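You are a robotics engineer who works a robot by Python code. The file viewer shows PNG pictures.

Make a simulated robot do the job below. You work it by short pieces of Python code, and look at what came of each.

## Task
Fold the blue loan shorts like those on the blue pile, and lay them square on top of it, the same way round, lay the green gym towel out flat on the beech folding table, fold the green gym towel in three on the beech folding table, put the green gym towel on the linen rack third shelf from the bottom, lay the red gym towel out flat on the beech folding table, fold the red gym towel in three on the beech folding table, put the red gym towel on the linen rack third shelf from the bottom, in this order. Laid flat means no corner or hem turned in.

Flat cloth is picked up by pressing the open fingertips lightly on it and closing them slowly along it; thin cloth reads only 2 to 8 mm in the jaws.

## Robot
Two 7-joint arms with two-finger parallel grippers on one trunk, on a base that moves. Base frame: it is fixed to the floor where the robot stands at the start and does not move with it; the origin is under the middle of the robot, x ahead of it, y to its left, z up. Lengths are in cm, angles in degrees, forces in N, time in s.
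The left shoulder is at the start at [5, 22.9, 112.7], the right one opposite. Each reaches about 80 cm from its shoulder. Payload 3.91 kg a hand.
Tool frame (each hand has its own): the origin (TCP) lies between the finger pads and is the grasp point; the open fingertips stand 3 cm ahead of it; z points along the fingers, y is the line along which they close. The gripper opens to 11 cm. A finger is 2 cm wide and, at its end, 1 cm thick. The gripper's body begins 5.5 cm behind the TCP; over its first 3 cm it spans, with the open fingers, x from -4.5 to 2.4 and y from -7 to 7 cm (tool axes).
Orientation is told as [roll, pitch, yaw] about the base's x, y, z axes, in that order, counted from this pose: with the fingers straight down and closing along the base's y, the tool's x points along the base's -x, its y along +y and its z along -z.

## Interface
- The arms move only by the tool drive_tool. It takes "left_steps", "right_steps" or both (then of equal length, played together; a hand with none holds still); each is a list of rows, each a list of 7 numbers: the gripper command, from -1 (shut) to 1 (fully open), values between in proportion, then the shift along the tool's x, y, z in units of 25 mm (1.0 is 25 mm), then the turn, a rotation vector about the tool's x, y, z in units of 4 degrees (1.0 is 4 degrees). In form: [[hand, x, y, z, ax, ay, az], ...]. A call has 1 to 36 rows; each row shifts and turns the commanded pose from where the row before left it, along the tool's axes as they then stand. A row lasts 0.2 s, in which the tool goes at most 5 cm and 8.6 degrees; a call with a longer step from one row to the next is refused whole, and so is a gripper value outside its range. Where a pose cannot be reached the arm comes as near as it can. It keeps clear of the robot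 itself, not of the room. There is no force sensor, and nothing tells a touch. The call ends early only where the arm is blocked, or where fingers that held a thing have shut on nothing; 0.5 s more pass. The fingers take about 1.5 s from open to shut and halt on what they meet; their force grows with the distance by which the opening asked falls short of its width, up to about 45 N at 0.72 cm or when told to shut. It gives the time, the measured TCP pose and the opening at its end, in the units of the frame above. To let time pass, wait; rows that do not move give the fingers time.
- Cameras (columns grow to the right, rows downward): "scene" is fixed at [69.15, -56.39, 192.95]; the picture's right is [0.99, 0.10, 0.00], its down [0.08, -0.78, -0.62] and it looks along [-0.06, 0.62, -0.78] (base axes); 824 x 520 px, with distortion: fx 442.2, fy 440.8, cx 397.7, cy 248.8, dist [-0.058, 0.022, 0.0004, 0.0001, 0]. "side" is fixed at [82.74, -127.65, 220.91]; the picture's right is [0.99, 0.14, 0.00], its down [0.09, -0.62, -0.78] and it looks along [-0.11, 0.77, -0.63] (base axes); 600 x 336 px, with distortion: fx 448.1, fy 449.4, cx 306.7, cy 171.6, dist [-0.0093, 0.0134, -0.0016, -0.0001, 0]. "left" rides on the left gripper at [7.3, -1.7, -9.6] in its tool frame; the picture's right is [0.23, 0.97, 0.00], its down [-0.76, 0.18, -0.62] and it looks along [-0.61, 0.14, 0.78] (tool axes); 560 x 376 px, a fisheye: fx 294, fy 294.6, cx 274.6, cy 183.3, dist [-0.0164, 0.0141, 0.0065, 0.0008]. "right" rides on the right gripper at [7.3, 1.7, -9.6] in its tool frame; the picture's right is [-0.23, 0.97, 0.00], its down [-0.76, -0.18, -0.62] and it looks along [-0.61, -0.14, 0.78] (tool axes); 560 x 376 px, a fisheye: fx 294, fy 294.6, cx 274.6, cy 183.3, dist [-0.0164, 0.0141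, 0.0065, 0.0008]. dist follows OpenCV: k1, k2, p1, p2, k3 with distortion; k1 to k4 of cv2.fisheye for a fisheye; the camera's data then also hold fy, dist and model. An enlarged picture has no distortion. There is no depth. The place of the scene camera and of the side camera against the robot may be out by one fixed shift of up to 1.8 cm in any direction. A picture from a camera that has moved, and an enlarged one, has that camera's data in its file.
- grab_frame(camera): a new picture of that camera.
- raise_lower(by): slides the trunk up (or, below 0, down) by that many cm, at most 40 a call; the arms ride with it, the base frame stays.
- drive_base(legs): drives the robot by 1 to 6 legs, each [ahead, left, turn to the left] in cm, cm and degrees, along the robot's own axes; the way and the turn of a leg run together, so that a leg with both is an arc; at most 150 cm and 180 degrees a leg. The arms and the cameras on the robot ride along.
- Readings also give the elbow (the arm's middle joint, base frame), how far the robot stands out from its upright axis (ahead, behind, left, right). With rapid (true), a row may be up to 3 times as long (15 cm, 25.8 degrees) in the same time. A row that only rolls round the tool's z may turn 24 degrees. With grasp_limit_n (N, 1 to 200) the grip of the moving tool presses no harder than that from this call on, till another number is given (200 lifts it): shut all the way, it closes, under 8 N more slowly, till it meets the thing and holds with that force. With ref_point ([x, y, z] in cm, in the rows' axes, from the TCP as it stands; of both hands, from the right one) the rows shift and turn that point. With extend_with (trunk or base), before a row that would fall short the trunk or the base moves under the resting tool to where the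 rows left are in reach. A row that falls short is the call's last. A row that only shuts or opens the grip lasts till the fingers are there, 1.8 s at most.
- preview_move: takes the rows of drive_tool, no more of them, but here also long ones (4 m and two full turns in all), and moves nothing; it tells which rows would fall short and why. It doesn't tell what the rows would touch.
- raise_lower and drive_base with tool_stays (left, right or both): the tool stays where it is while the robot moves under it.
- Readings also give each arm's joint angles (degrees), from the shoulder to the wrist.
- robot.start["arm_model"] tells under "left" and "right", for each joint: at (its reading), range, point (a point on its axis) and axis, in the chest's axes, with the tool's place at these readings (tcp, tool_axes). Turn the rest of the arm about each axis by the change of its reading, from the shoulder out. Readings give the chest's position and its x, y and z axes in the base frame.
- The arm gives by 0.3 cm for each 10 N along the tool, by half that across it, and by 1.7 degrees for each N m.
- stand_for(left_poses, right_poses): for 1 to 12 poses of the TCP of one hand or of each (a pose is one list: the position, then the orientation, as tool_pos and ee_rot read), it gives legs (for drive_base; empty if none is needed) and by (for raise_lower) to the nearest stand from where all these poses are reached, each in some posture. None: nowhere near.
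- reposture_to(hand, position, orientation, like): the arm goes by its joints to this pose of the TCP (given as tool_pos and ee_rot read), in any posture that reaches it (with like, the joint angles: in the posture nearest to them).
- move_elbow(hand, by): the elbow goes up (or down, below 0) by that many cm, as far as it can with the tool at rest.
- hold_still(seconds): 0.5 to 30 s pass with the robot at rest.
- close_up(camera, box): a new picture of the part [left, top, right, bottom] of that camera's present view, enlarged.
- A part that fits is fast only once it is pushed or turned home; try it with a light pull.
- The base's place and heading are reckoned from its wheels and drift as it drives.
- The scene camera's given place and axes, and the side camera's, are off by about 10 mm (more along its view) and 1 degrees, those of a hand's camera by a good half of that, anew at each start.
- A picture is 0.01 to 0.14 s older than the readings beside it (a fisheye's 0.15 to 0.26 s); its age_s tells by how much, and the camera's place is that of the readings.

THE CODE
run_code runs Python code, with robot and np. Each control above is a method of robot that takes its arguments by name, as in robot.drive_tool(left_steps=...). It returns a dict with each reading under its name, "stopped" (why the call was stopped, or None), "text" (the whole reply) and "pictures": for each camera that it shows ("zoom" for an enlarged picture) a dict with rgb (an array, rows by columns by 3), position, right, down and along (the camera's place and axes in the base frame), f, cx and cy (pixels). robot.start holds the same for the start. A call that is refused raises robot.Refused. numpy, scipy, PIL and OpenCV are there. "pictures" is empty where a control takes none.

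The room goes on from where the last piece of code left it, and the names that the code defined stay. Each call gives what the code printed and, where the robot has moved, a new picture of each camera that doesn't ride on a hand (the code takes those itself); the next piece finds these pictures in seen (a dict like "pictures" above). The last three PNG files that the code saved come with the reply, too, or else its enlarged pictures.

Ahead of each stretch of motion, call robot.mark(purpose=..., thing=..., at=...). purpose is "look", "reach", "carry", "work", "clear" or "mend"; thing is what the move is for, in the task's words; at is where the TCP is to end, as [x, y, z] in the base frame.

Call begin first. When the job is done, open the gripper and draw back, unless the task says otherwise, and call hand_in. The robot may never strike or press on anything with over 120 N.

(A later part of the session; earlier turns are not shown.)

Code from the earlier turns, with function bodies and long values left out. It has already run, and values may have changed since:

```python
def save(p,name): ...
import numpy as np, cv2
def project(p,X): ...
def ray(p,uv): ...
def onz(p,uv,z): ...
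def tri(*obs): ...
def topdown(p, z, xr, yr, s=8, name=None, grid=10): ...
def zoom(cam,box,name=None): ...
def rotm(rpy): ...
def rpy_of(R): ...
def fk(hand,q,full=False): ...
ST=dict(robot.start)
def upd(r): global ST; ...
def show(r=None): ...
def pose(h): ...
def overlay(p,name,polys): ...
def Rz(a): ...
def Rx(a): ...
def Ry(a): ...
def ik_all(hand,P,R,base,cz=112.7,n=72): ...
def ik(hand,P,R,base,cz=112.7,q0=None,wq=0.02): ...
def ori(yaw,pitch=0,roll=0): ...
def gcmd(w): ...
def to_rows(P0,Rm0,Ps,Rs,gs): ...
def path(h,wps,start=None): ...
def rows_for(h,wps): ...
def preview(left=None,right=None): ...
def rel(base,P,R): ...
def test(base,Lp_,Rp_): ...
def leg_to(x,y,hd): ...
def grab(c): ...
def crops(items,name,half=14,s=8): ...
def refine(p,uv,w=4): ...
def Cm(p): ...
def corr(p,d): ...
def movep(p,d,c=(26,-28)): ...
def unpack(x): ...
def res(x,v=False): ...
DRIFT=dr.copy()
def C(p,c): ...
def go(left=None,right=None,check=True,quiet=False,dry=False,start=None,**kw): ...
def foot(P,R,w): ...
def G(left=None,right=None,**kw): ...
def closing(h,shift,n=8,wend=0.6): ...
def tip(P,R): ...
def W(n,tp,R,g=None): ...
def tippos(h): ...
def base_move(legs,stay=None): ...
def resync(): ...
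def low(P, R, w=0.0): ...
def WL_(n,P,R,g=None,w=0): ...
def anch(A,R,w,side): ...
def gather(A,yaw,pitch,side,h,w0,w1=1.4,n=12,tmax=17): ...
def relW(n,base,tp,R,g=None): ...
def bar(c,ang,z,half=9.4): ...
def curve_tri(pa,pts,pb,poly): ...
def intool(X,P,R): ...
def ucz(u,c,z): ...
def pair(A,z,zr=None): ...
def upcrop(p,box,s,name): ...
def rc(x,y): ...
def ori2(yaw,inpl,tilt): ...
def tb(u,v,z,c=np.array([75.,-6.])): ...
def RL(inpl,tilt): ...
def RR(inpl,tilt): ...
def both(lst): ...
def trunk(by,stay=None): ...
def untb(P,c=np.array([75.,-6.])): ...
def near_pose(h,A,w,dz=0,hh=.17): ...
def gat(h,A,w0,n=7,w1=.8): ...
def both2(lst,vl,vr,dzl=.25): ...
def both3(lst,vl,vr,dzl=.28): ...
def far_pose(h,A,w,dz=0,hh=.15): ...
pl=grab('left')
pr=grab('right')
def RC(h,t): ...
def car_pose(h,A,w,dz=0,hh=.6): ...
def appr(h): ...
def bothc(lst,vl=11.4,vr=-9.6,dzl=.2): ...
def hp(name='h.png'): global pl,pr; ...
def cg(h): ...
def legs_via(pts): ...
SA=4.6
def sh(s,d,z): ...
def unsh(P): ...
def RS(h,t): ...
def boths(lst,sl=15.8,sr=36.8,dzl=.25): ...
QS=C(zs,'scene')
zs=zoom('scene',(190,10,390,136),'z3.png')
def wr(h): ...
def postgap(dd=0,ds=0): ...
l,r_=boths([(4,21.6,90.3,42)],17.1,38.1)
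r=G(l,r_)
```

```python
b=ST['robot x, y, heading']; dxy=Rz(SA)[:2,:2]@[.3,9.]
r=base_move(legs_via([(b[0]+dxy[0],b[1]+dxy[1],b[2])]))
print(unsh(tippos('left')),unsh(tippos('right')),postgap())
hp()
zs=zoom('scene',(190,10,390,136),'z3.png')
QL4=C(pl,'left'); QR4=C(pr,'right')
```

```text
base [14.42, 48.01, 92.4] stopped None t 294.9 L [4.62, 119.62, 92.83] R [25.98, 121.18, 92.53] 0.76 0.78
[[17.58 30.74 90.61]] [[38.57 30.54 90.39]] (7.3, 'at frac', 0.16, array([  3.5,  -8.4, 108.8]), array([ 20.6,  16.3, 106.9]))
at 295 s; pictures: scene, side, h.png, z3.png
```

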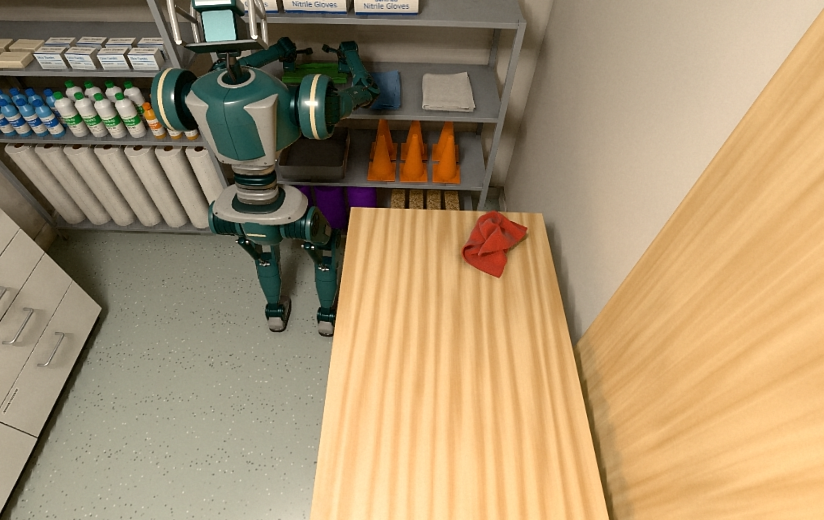

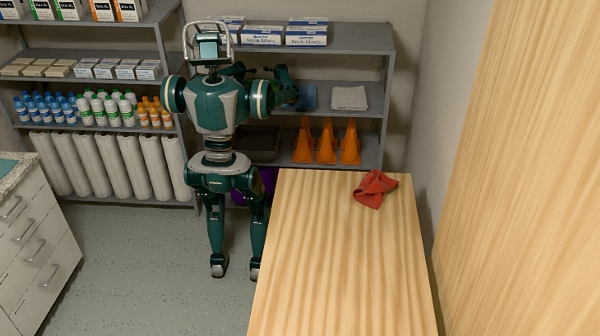

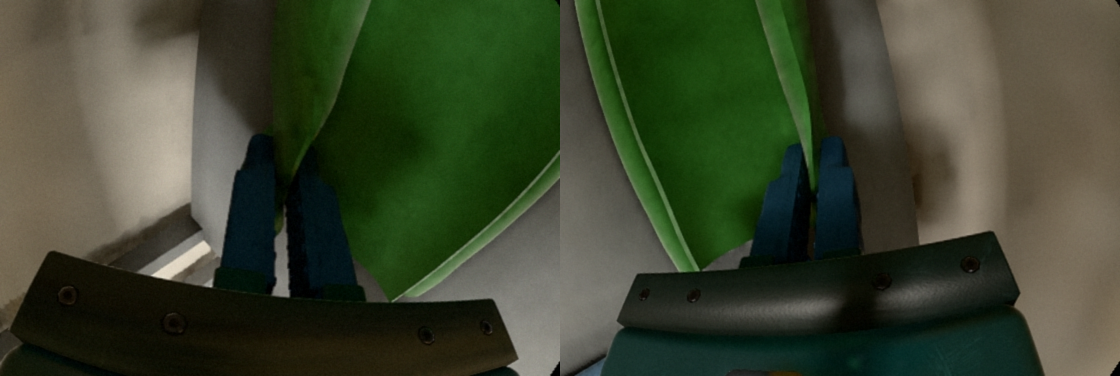

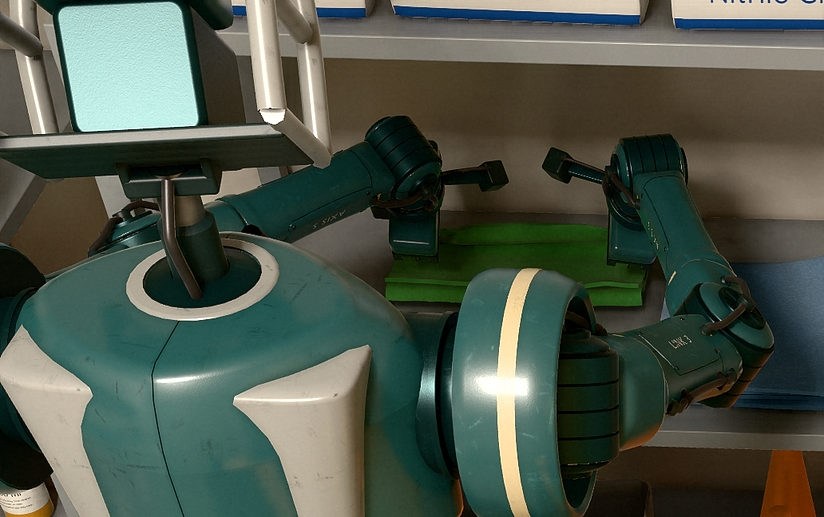

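```python
QS=C(zs,'scene'); print(unsh(onz(QS,[(386,301),(644,306)],87.2)))
l,r_=boths([(3,30.7,89.9,42,gcmd(2)),(3,30.7,90.1,42,gcmd(3.8))],17.5,38.5)
robot.mark(purpose='clear',thing='green gym towel',at=[float(x) for x in l[-1][1]])
r=G(l,r_)
print(postgap())
hp()
zs=zoom('scene',(260,30,400,118),'z3.png')
```

```text
[[16.34 22.37 87.2 ]
 [44.61 22.32 87.2 ]]
left 6 rows, max step 0.2 cm 0.1 deg
right 6 rows, max step 0.3 cm 0.1 deg
left at [  4.55 119.66  93.1 ] err [-0.01  0.1   0.54] ang 0.9 w 3.72 q [74.2, -0.7, -78.0, 38.3, -147.2, 60.7, -34.8]
right at [ 25.91 121.37  92.53] err [0.02 0.04 0.29] ang 0.3 w 3.8 q [63.5, 16.6, -52.4, 48.3, -125.1, 48.2, -77.3]
(6.4, 'at frac', 0.16, array([  2.7,  -7.8, 110.1]), array([ 20.5,  16. , 106.9]))
at 297 s; pictures: scene, side, h.png, z3.png
```

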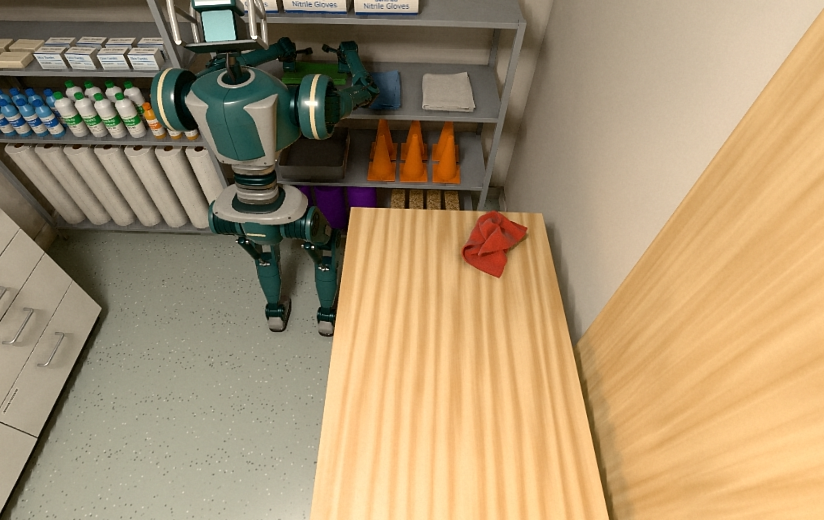

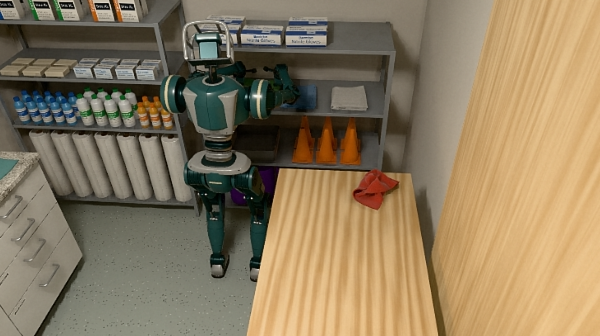

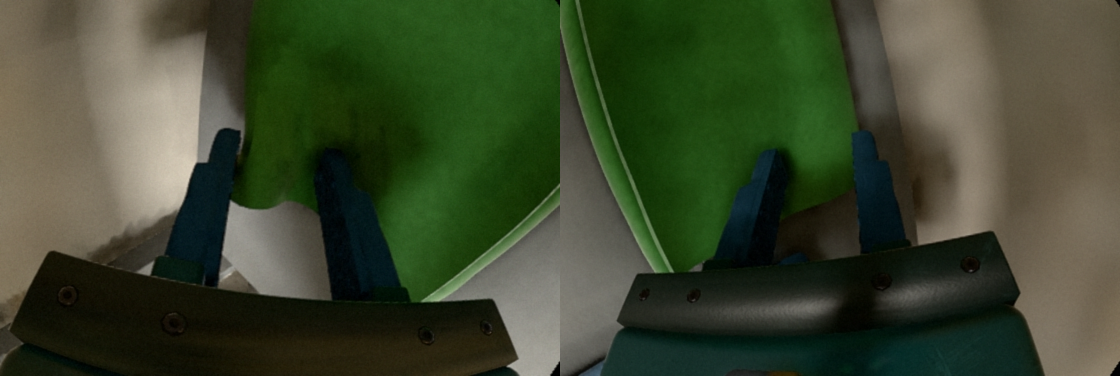

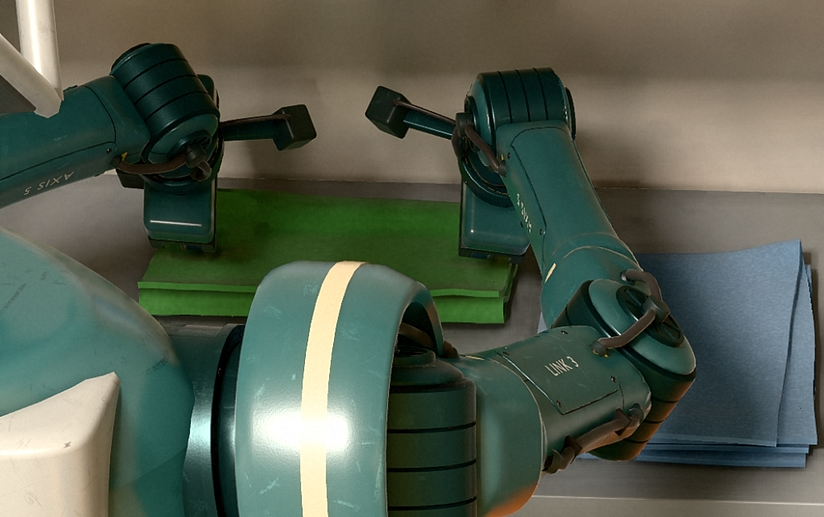

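```python
robot.mark(purpose='clear',thing='green gym towel',at=[4.5,119.7,97.6])
r=trunk(4.6)
hp()
zA=zoom('scene',(440,200,560,290),'z1.png')
zB=zoom('side',(335,160,425,215),'z2.png')
```

```text
trunk [14.45, 47.92, 122.7] None [4.6, 119.61, 97.07] [25.84, 121.37, 96.81]
at 298 s; pictures: scene, side, h.png, z1.png, z2.png
```

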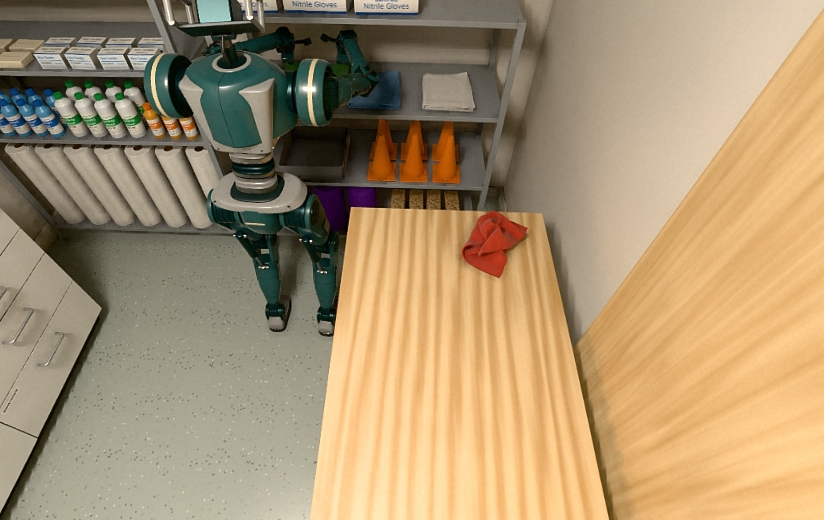

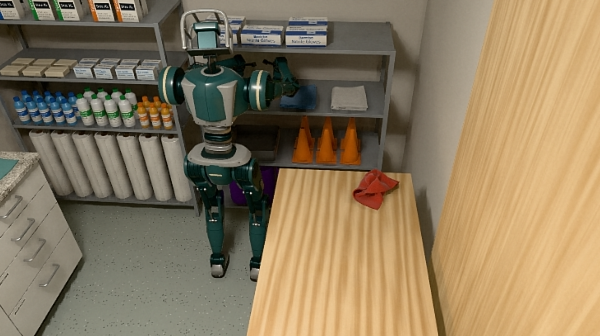

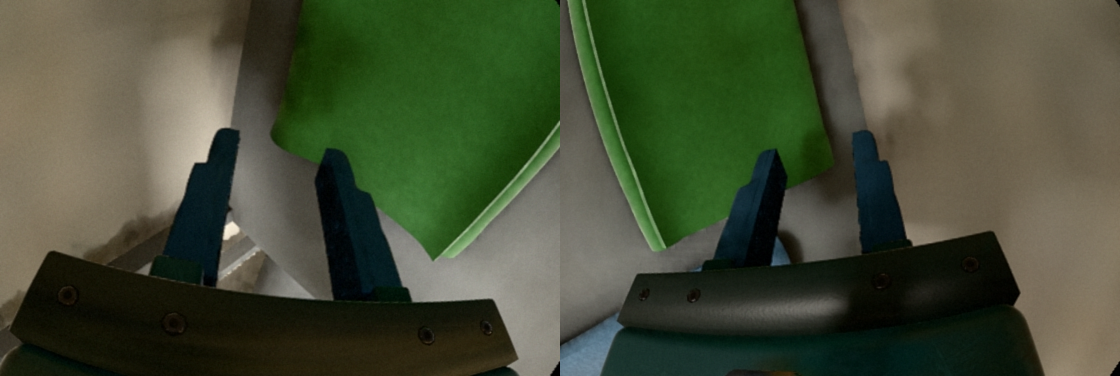

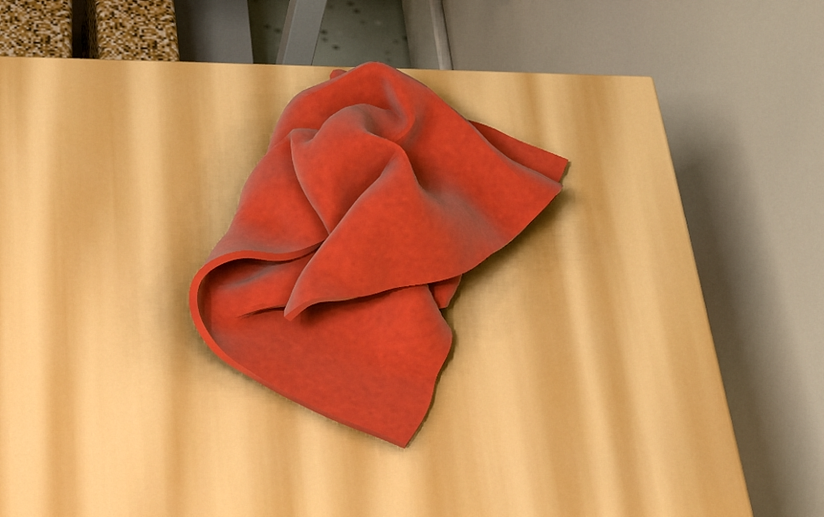

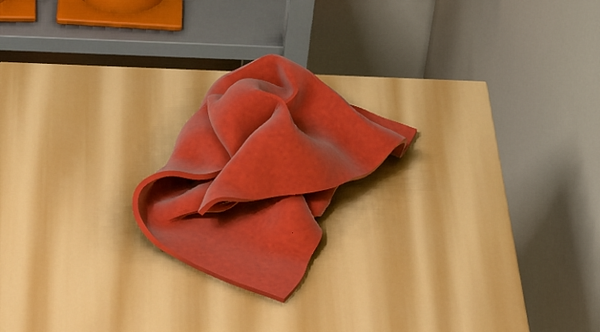

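```python
QA=C(zA,'scene'); QB=C(zB,'side')
for nm,a,b_ in [('A',(405,446),(283,301)),('peak',(402,150),(283,105)),('tip2',(287,317),(200,213)),('c',(569,160),(417,130)),('loop',(205,265),(147,178)),('top',(365,105),(250,80)),('bend',(453,337),(323,232))]:
    print(nm,tri((QA,a),(QB,b_)),onz(QA,a,81.8).round(1))
print(onz(QA,[(300,404),(235,368),(430,395)],81.8).round(1))
print(unsh(onz(C(pl,'left'),[(437,263),(273,140)],88.4)),unsh(onz(C(pr,'right'),[(98,252),(274,165)],88.2)))
```

```text
A (array([93.58, 23.53, 81.35]), [0.05, 0.05]) [[93.5 23.2 81.8]]
peak (array([92.79, 38.68, 87.95]), [0.11, 0.11]) [[94.3 44.3 81.8]]
tip2 (array([86.95, 29.32, 84.27]), [0.04, 0.04]) [[87.4 31.3 81.8]]
c (array([103.88,  44.44,  81.84]), [0.08, 0.08]) [[104.   44.5  81.8]]
loop (array([82.6 , 32.14, 84.79]), [0.12, 0.12]) [[82.9 34.5 81.8]]
top (array([90.4 , 40.78, 88.77]), [0.45, 0.45]) [[92.3 47.6 81.8]]
bend (array([96.33, 30.29, 82.52]), [0.02, 0.02]) [[96.5 30.8 81.8]]
[[88.  25.4 81.8]
 [84.5 27.5 81.8]
 [95.  26.7 81.8]]
[[12.88 20.79 88.4 ]
 [12.27 35.81 88.4 ]] [[41.91 20.93 88.2 ]
 [41.73 35.98 88.2 ]]
at 298 s; pictures: none, as the robot has not moved
```

```python
lg=legs_via([(15.4,15,92.4),(13.5,3,30),(28,2.5,3.5)]); print(lg)
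robot.mark(purpose='reach',thing='red gym towel',at=[99,11,97])
r=base_move(lg)
hp()
zG=zoom('scene',(230,45,420,130),'z1.png')
zs=zoom('scene',(420,200,600,400),'z2.png')
```

```text
[[-33.06204767542188, 0.40484998225316526, 0.0], [-12.0161196363459, -4.326746010510011, -62.400000000000006], [13.863929013522414, -4.699406610872367, -26.5]]
base [27.97, 2.27, 0.8] stopped None t 304.2 L [100.25, 10.16, 97.21] R [101.4, -11.23, 96.88] 3.82 3.84
at 304 s; pictures: scene, side, h.png, z1.png, z2.png
```

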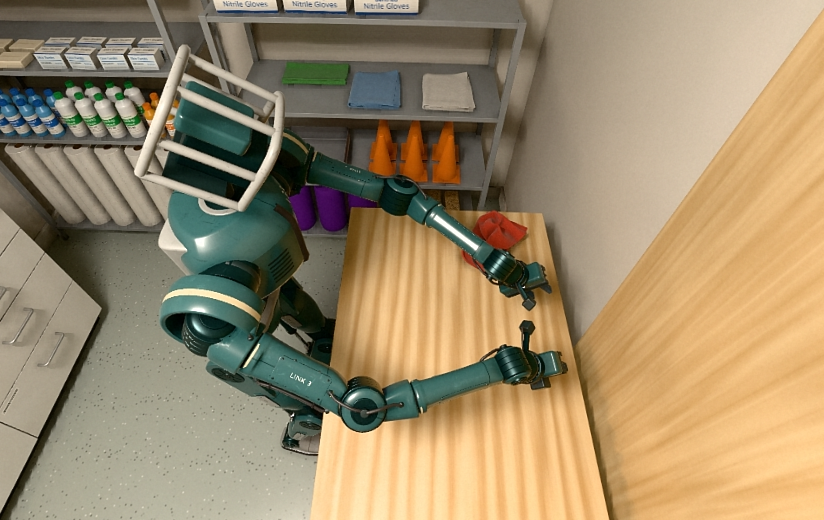

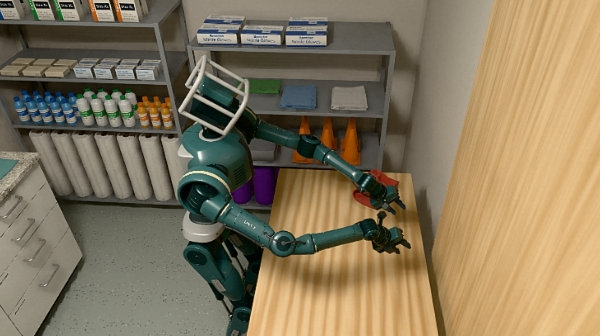

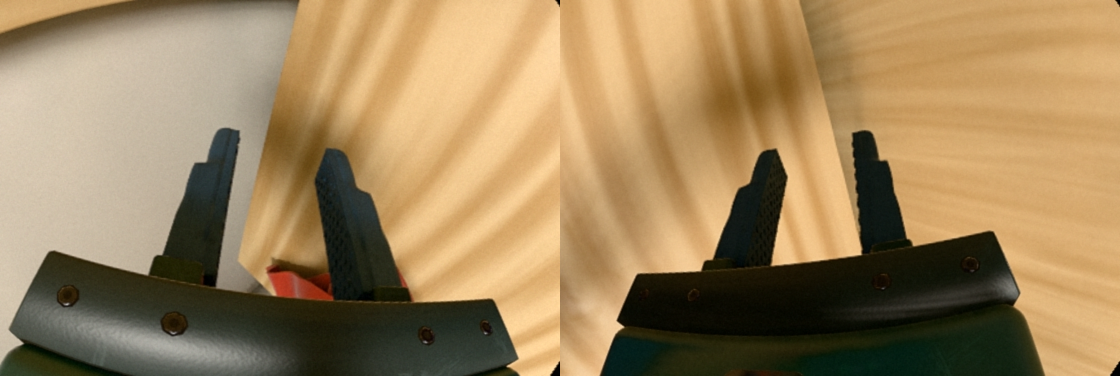

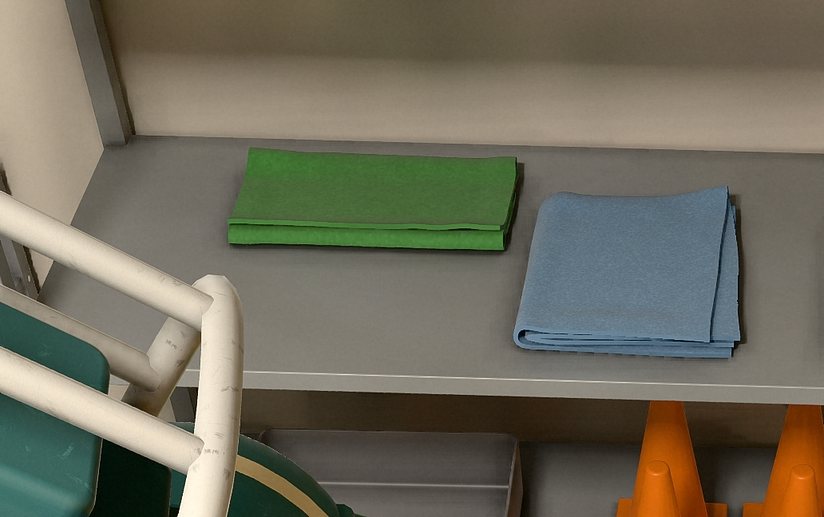

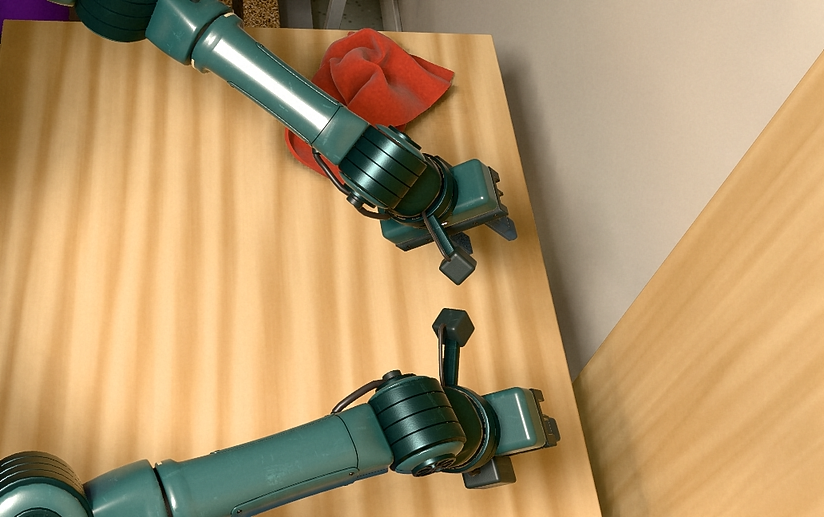

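```python
zl=zoom('left',(200,0,420,310),'z1.png'); zr_=zoom('right',(200,0,420,310),'z2.png')
QS=C(zs,'scene')
print('scene edge',onz(QS,[(491,35),(572,380),(601,515)],81.5).round(2)[:,:2].tolist(),'c',onz(QS,(454,73),81.84).round(2))
print('L',onz(C(pl,'left'),[(240,260),(270,125),(298,3)],81.7).round(2)[:,:2].tolist(),'c',onz(C(pl,'left'),(266,267),82).round(2))
print('R',onz(C(pr,'right'),[(240,3),(271,115),(298,240)],81.6).round(2)[:,:2].tolist())
```

```text
scene edge [[109.53, 51.98], [112.89, 2.06], [113.6, -12.36]] c [[103.88  44.32  81.84]]
L [[109.77, 50.15], [112.13, 21.05], [113.39, 7.46]] c [[104.65  44.13  82.  ]]
R [[112.81, 2.32], [114.14, -10.23], [114.96, -26.28]]
at 304 s; pictures: z1.png, z2.png
```

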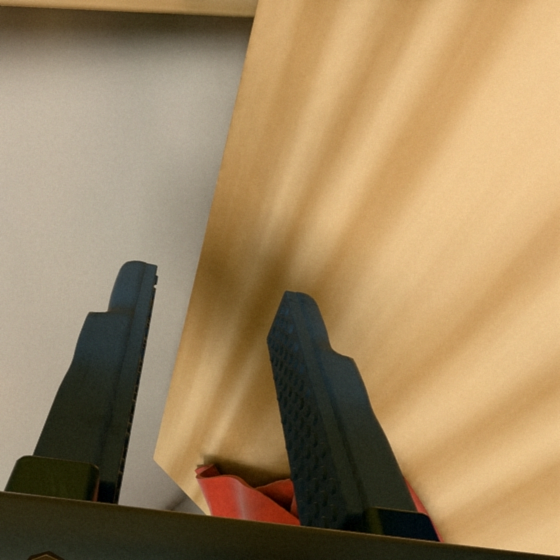

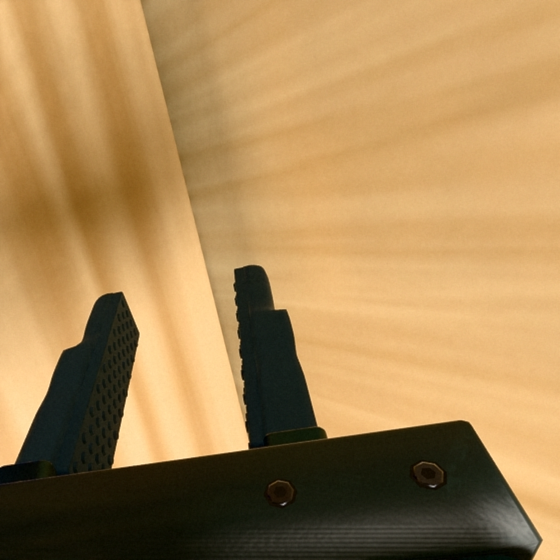

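```python
DRIFT=np.array([DRIFT[0]+.6,DRIFT[1]-.2,DRIFT[2]])
A0=np.array([94.05,23.1,81.9]); dg=np.radians(112.5); ed=np.array([np.cos(dg),np.sin(dg),0])
Rr=ori2(202.5,-14,0); print(Rr.round(2), 'tool y . diag',Rr[:,1]@ed)
hov=A0+ed*1.6+[0,0,7]
wl=[W(6,(A0+ed*1.6+np.array([99,12,95.5]))/2*[1,1,0]+[0,0,95.5],ori2(245,-12,20),gcmd(5.5)),W(7,hov,Rr,gcmd(5.5))]
G(wl,dry=True)
```

```text
[[-0.9  -0.38  0.22]
 [-0.37  0.92  0.09]
 [-0.24  0.   -0.97]] tool y . diag 0.9999999999999998
left 13 rows, max step 1.9 cm 6.6 deg
every row is in reach
at 304 s; pictures: scene, side
```

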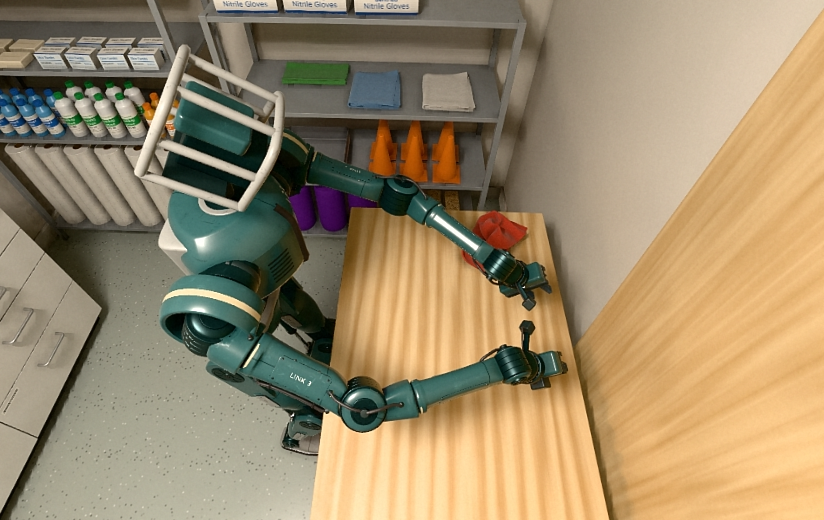

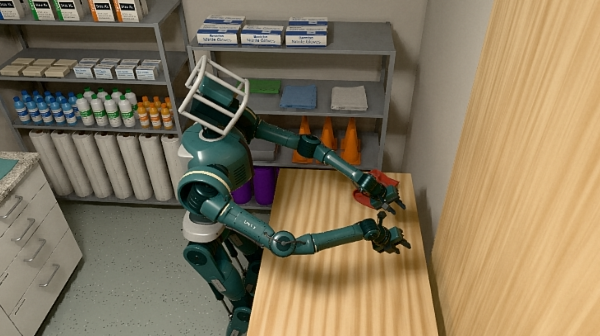

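```python
robot.mark(purpose='reach',thing='red gym towel',at=[93,24,85])
r=G(wl)
pl=grab('left'); save(pl,'h.png')
zl=zoom('left',(180,0,560,260),'z1.png')
```

```text
left 13 rows, max step 1.9 cm 6.6 deg
left at [92.82 24.27 91.8 ] err [ 0.05 -0.03 -0.01] ang 0.3 w 5.51 q [74.3, 20.6, -82.5, 49.5, -113.4, 73.0, -127.3]
at 307 s; pictures: scene, side, h.png, z1.png
```

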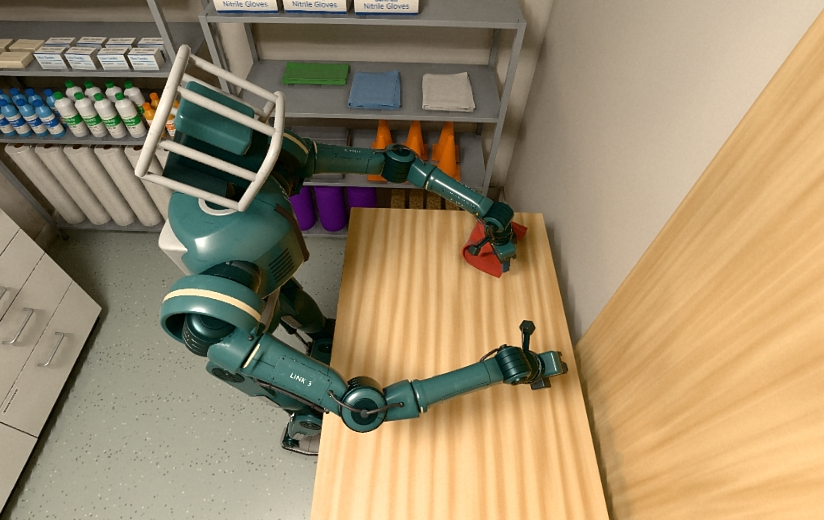

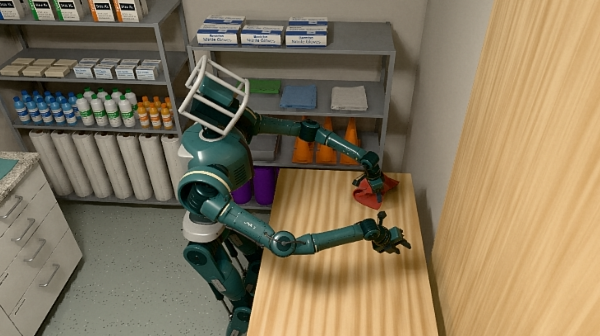

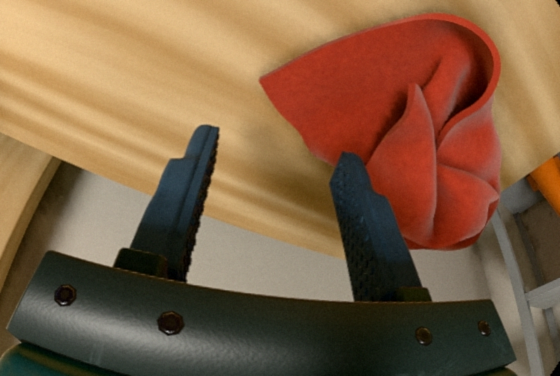

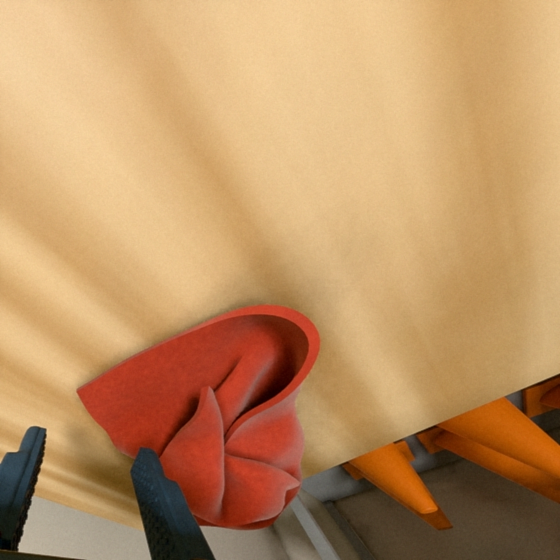

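```python
q=C(pl,'left'); pts=onz(q,[(259,80),(320,45),(300,135)],82.15); print(pts.round(2))
A0=pts[0]; d1=(pts[1]-A0); d2=(pts[2]-A0); d1/=np.linalg.norm(d1); d2/=np.linalg.norm(d2); print(np.degrees(np.arctan2(d1[1],d1[0])),np.degrees(np.arctan2(d2[1],d2[0])))
AR=A0+ed*4.0; AR[2]=82.3
def rp(w,dz=0,hh=.15):
    t=min(np.degrees(np.arcsin(hh/(w+.4))),6); R=ori2(202.5,-14,-t)
    return anch(AR+[0,0,dz],R,w,1),R
r=G([(3,*rp(5.2,1),gcmd(5.2)),(2,*rp(5.2),gcmd(5.2))])
pl=grab('left'); save(pl,'h.png')
```

```text
[[94.4  23.39 82.15]
 [90.25 24.87 82.15]
 [96.54 28.28 82.15]]
160.39349504711626 66.38861134550447
left 5 rows, max step 2.5 cm 0.5 deg
left at [93.34 24.23 85.41] err [ 0.11 -0.1   0.27] ang 0.3 w 5.22 q [69.7, 12.7, -84.2, 34.0, -114.3, 65.5, -132.5]
at 309 s; pictures: scene, side, h.png
```

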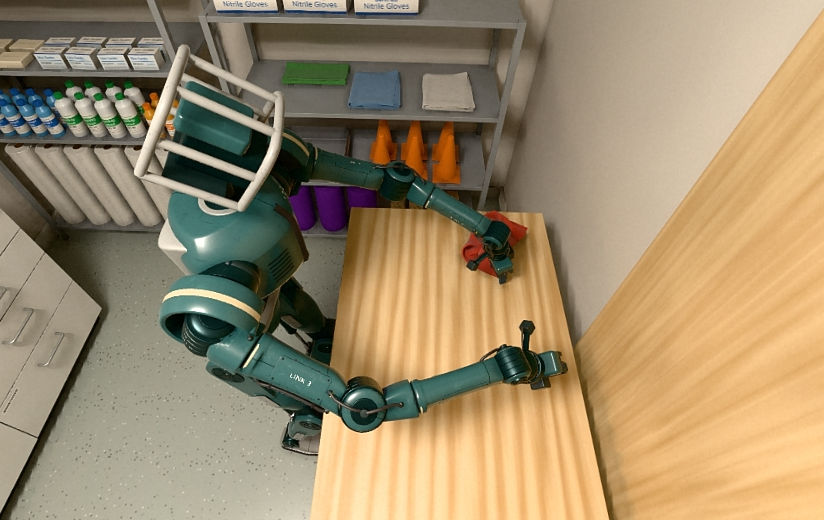

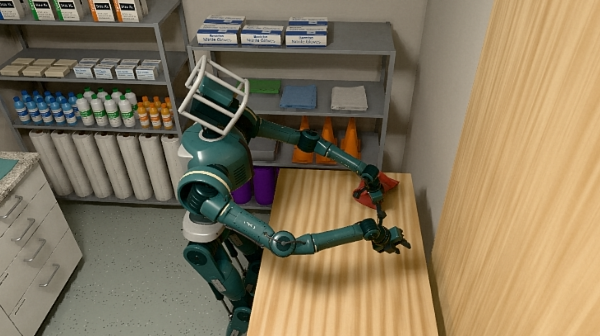

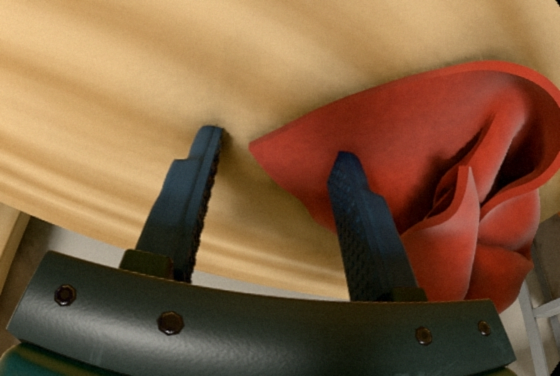

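```python
r=G([(1,*rp(w),gcmd(w)) for w in np.linspace(5.2,.8,9)[1:]]+[(1,None,None,-1)])
pl=grab('left'); save(pl,'h.png'); zl=zoom('left',(200,60,400,260),'z1.png')
```

```text
left 9 rows, max step 0.3 cm 1.2 deg
left at [92.6  26.07 85.44] err [ 0.13 -0.09  0.29] ang 0.5 w 0.42 q [70.1, 14.0, -86.3, 35.7, -116.0, 68.2, -131.7]
at 311 s; pictures: scene, side, h.png, z1.png
```

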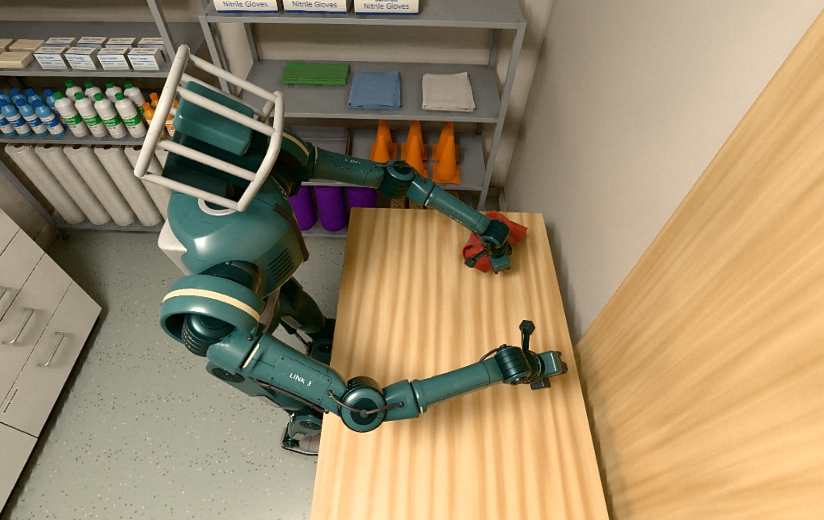

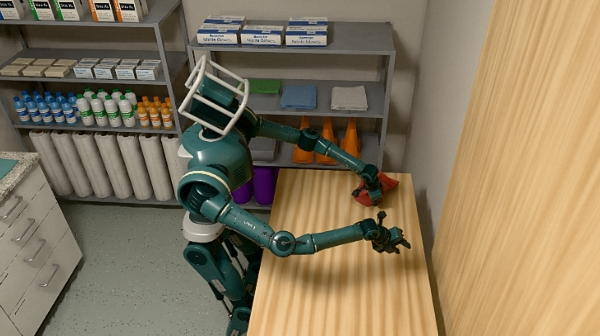

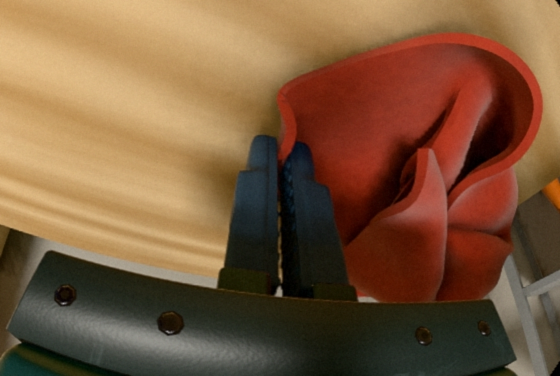

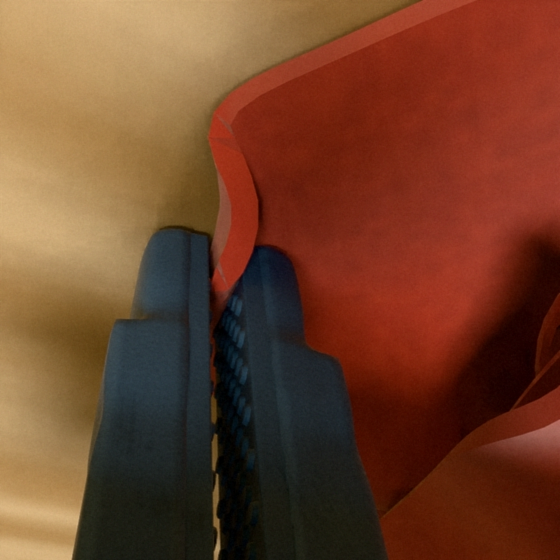

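```python
wl=[W(3,[93,25.5,88],ori2(205,-12,0)),W(9,[89,20,108],ori2(240,0,22)),W(11,[87,10,132],RL(20,62))]
wr_=[W(12,[86,-17,102],ori(65,45,-28),gcmd(5)),W(11,[72,-13,109],ori(48,78),gcmd(5.5))]
G(wl,wr_,dry=True)
print(RR(16,42).round(2),ori(65,45,-28).round(2))
```

```text
left 23 rows, max step 2.4 cm 4.5 deg
right 23 rows, max step 1.9 cm 3.9 deg
every row is in reach
[[-0.24  0.74  0.63]
 [ 0.95  0.05  0.31]
 [ 0.2   0.67 -0.71]] [[ 0.3   0.66  0.69]
 [ 0.64 -0.67  0.37]
 [ 0.71  0.33 -0.62]]
at 311 s; pictures: scene, side
```

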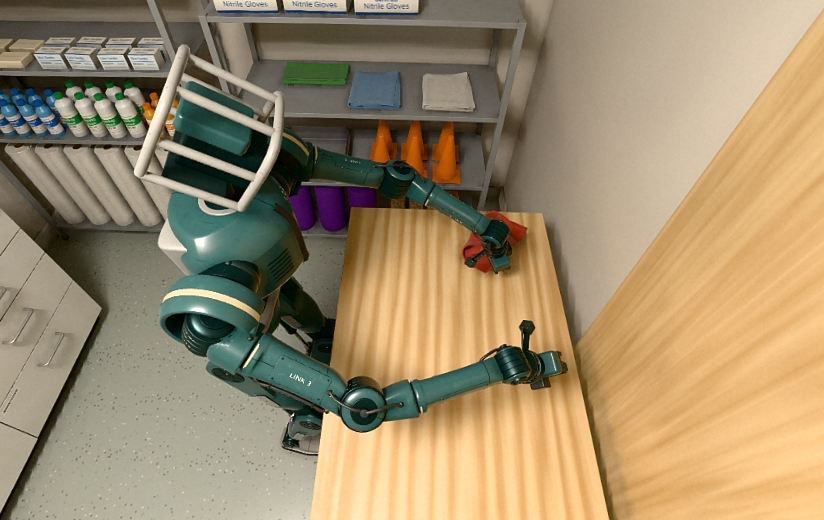

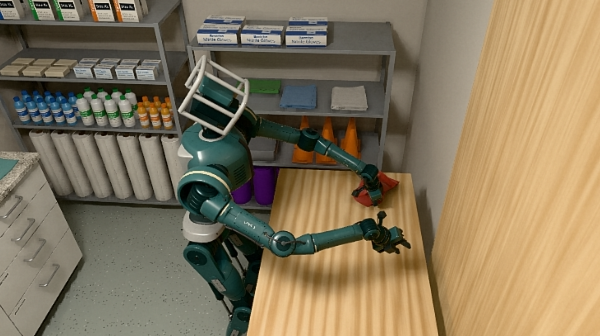

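```python
wr_=[W(12,[89,-16,102],ori(65,45,-28),gcmd(5)),W(11,[77,-12,109],ori(48,78),gcmd(5.5))]
robot.mark(purpose='carry',thing='red gym towel',at=[float(x) for x in wl[-1][1]])
r=G(wl,wr_)
hp()
zs=zoom('scene',(420,120,600,340),'z1.png'); zd=zoom('side',(320,110,440,240),'z2.png')
```

```text
left 23 rows, max step 2.4 cm 4.5 deg
right 23 rows, max step 1.6 cm 3.9 deg
left at [ 84.46  10.8  133.29] err [ 0.01 -0.07 -0.03] ang 0.2 w 0.34 q [93.4, 31.1, -57.9, 103.0, -127.6, 79.3, -33.8]
right at [ 75.07 -14.21 109.61] err [ 0.03 -0.03 -0.01] ang 0.2 w 5.43 q [11.0, 53.2, -14.6, 126.0, -106.4, 32.5, -14.1]
at 318 s; pictures: scene, side, h.png, z1.png, z2.png
```

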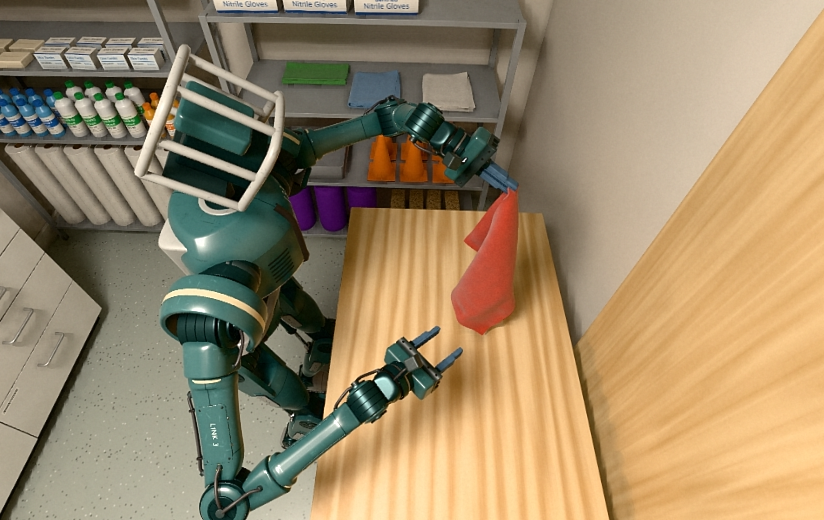

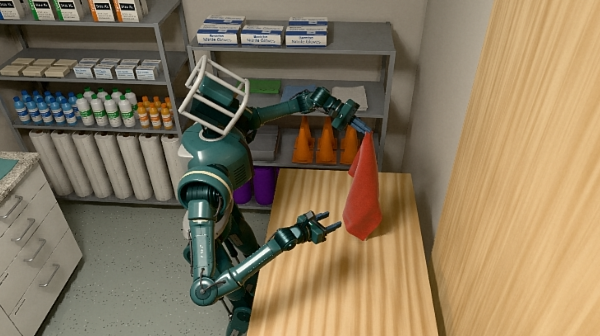

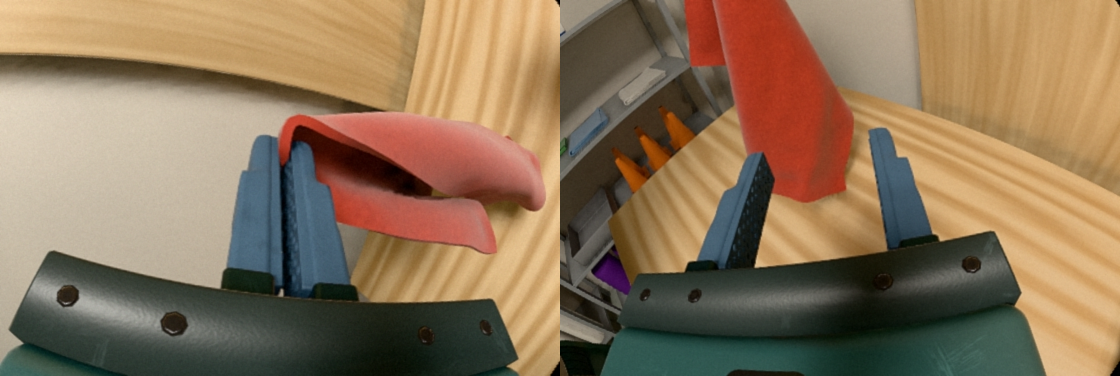

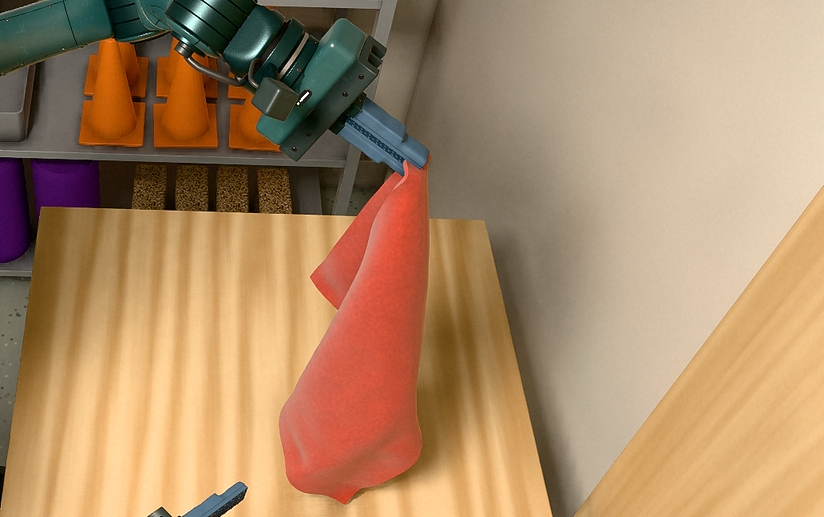

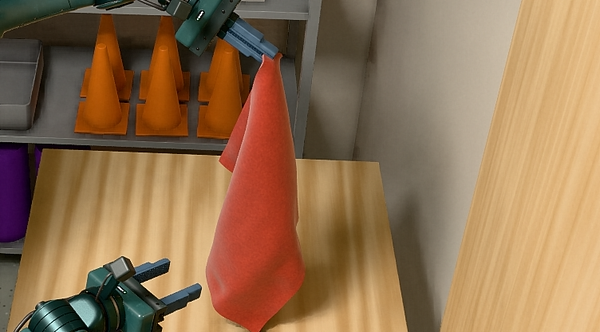

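```python
QS=C(zs,'scene'); QD=C(zd,'side')
print('B',tri((QS,(310,277)),(QD,(219,160)),(C(pr,'right'),(131,67))), tippos('left'))
print('bottom',tri((QS,(347,503)),(QD,(256,331))))
def RLo(ip,t): return RL(ip,t)@Rz(180)
for u,v,z,ip,t in [(99,11.3,127,20,70),(70.5,11.7,99.5,22,52),(54,11.7,84,25,42),(50,13.2,85.2,24,36)]:
    for q0 in ([40,45,-50,130,-120,80,-20],[80,35,-80,120,-110,90,0]):
        R=RL(ip,t); s=ik('left',tip(tb(u,v,z),R),R,(23,-9,3.5),122.7,q0); print(u,s['q'],s['err'],s['elbow'])
wl=[W(13,[88,10,132],ori(-5,64))]
G(wl,dry=True)
```

```text
B (array([ 80.21,  15.91, 107.79]), [0.74, 0.43, 0.87]) [ 87.  10. 132.]
bottom (array([88.47,  2.42, 83.32]), [0.1, 0.1])
99 [  83.   22.  -52.   66. -131.   49.  -65.] 0.02 [34. 33. -2.]
99 [  95.   27.  -77.   66. -120.   39.  -55.] 0.02 [33. 35.  3.]
70.5 [  34.   50.  -52.  131. -156.   60.  -30.] 0.0 [ 18.  46. -17.]
70.5 [  64.   57.  -85.  131. -160.   53.   -9.] 0.01 [22. 48. -8.]
54 [ -32.   24.  -17.  134. -164.   49.  -72.] 0.03 [ -8.  35. -25.]
54 [ -32.   25.  -18.  134. -164.   49.  -72.] 0.04 [ -8.  35. -25.]
50 [ -37.   31.  -16.  142. -164.   54.  -65.] 0.03 [-10.  38. -23.]
50 [ -37.   31.  -16.  142. -164.   54.  -65.] 0.04 [-10.  38. -23.]
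left 13 rows, max step 0.1 cm 6.7 deg
every row is in reach
at 320 s; pictures: scene, side
```

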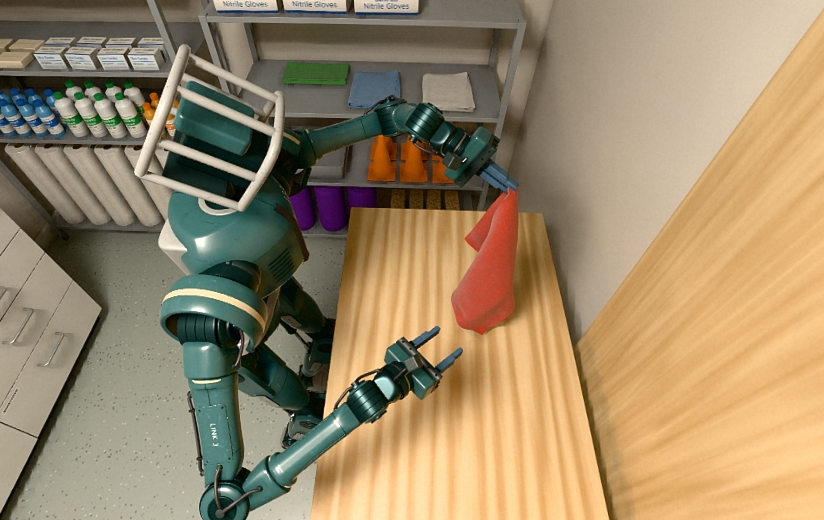

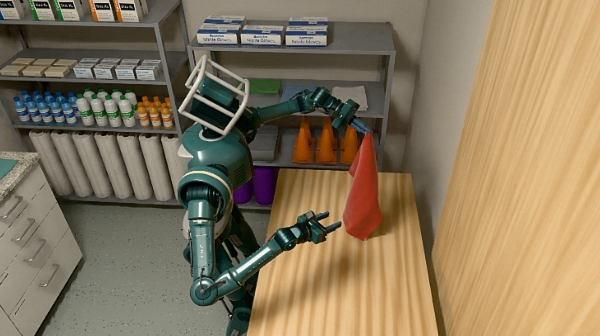

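```python
robot.mark(purpose='work',thing='red gym towel',at=[float(x) for x in wl[-1][1]])
r=G(wl)
import time; time.sleep(1.5)
hp()
zs=zoom('scene',(420,120,600,340),'z1.png'); zd=zoom('side',(320,110,440,240),'z2.png')
```

```text
left 13 rows, max step 0.1 cm 6.7 deg
left at [ 85.27  10.19 133.21] err [-0.04 -0.05 -0.11] ang 0.3 w 0.32 q [89.0, 20.5, -52.7, 100.2, -144.5, 94.5, 51.5]
at 326 s; pictures: scene, side, h.png, z1.png, z2.png
```

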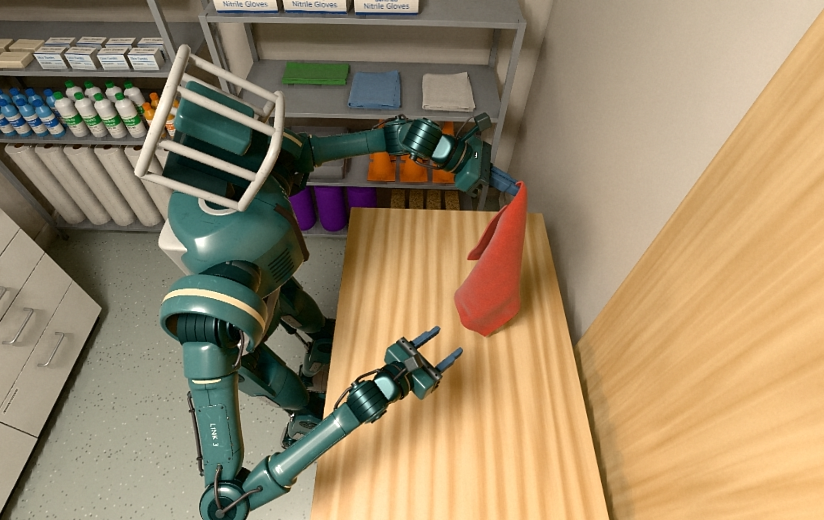

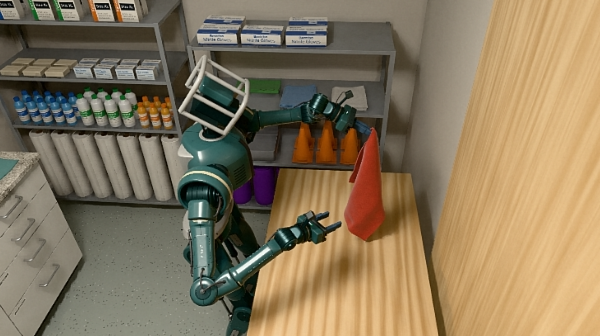

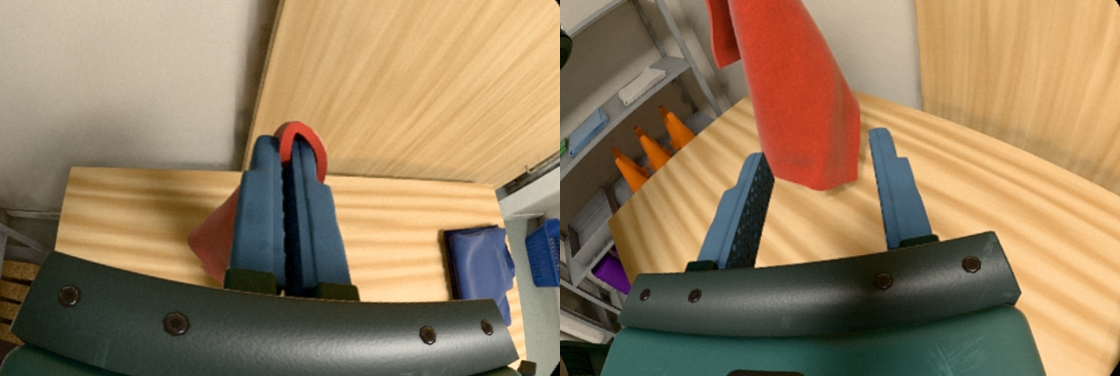

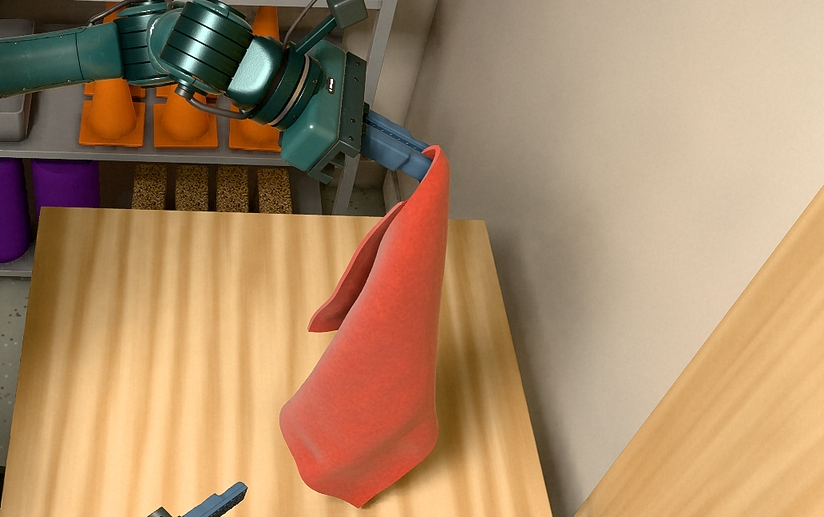

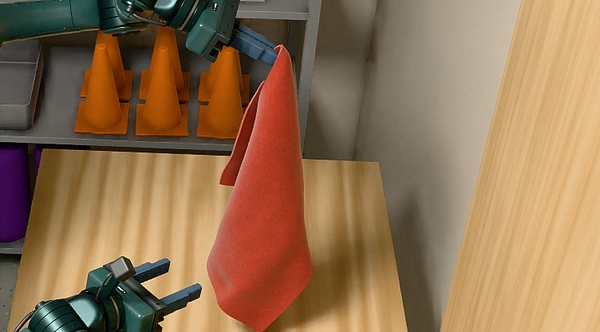

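```python
zr_=zoom('right',(110,0,290,130),'z3.png')
zs2=zoom('scene',(450,190,530,280),'z1.png'); zd2=zoom('side',(335,135,395,200),'z2.png')
```

```text
at 327 s; pictures: z3.png, z1.png, z2.png
```

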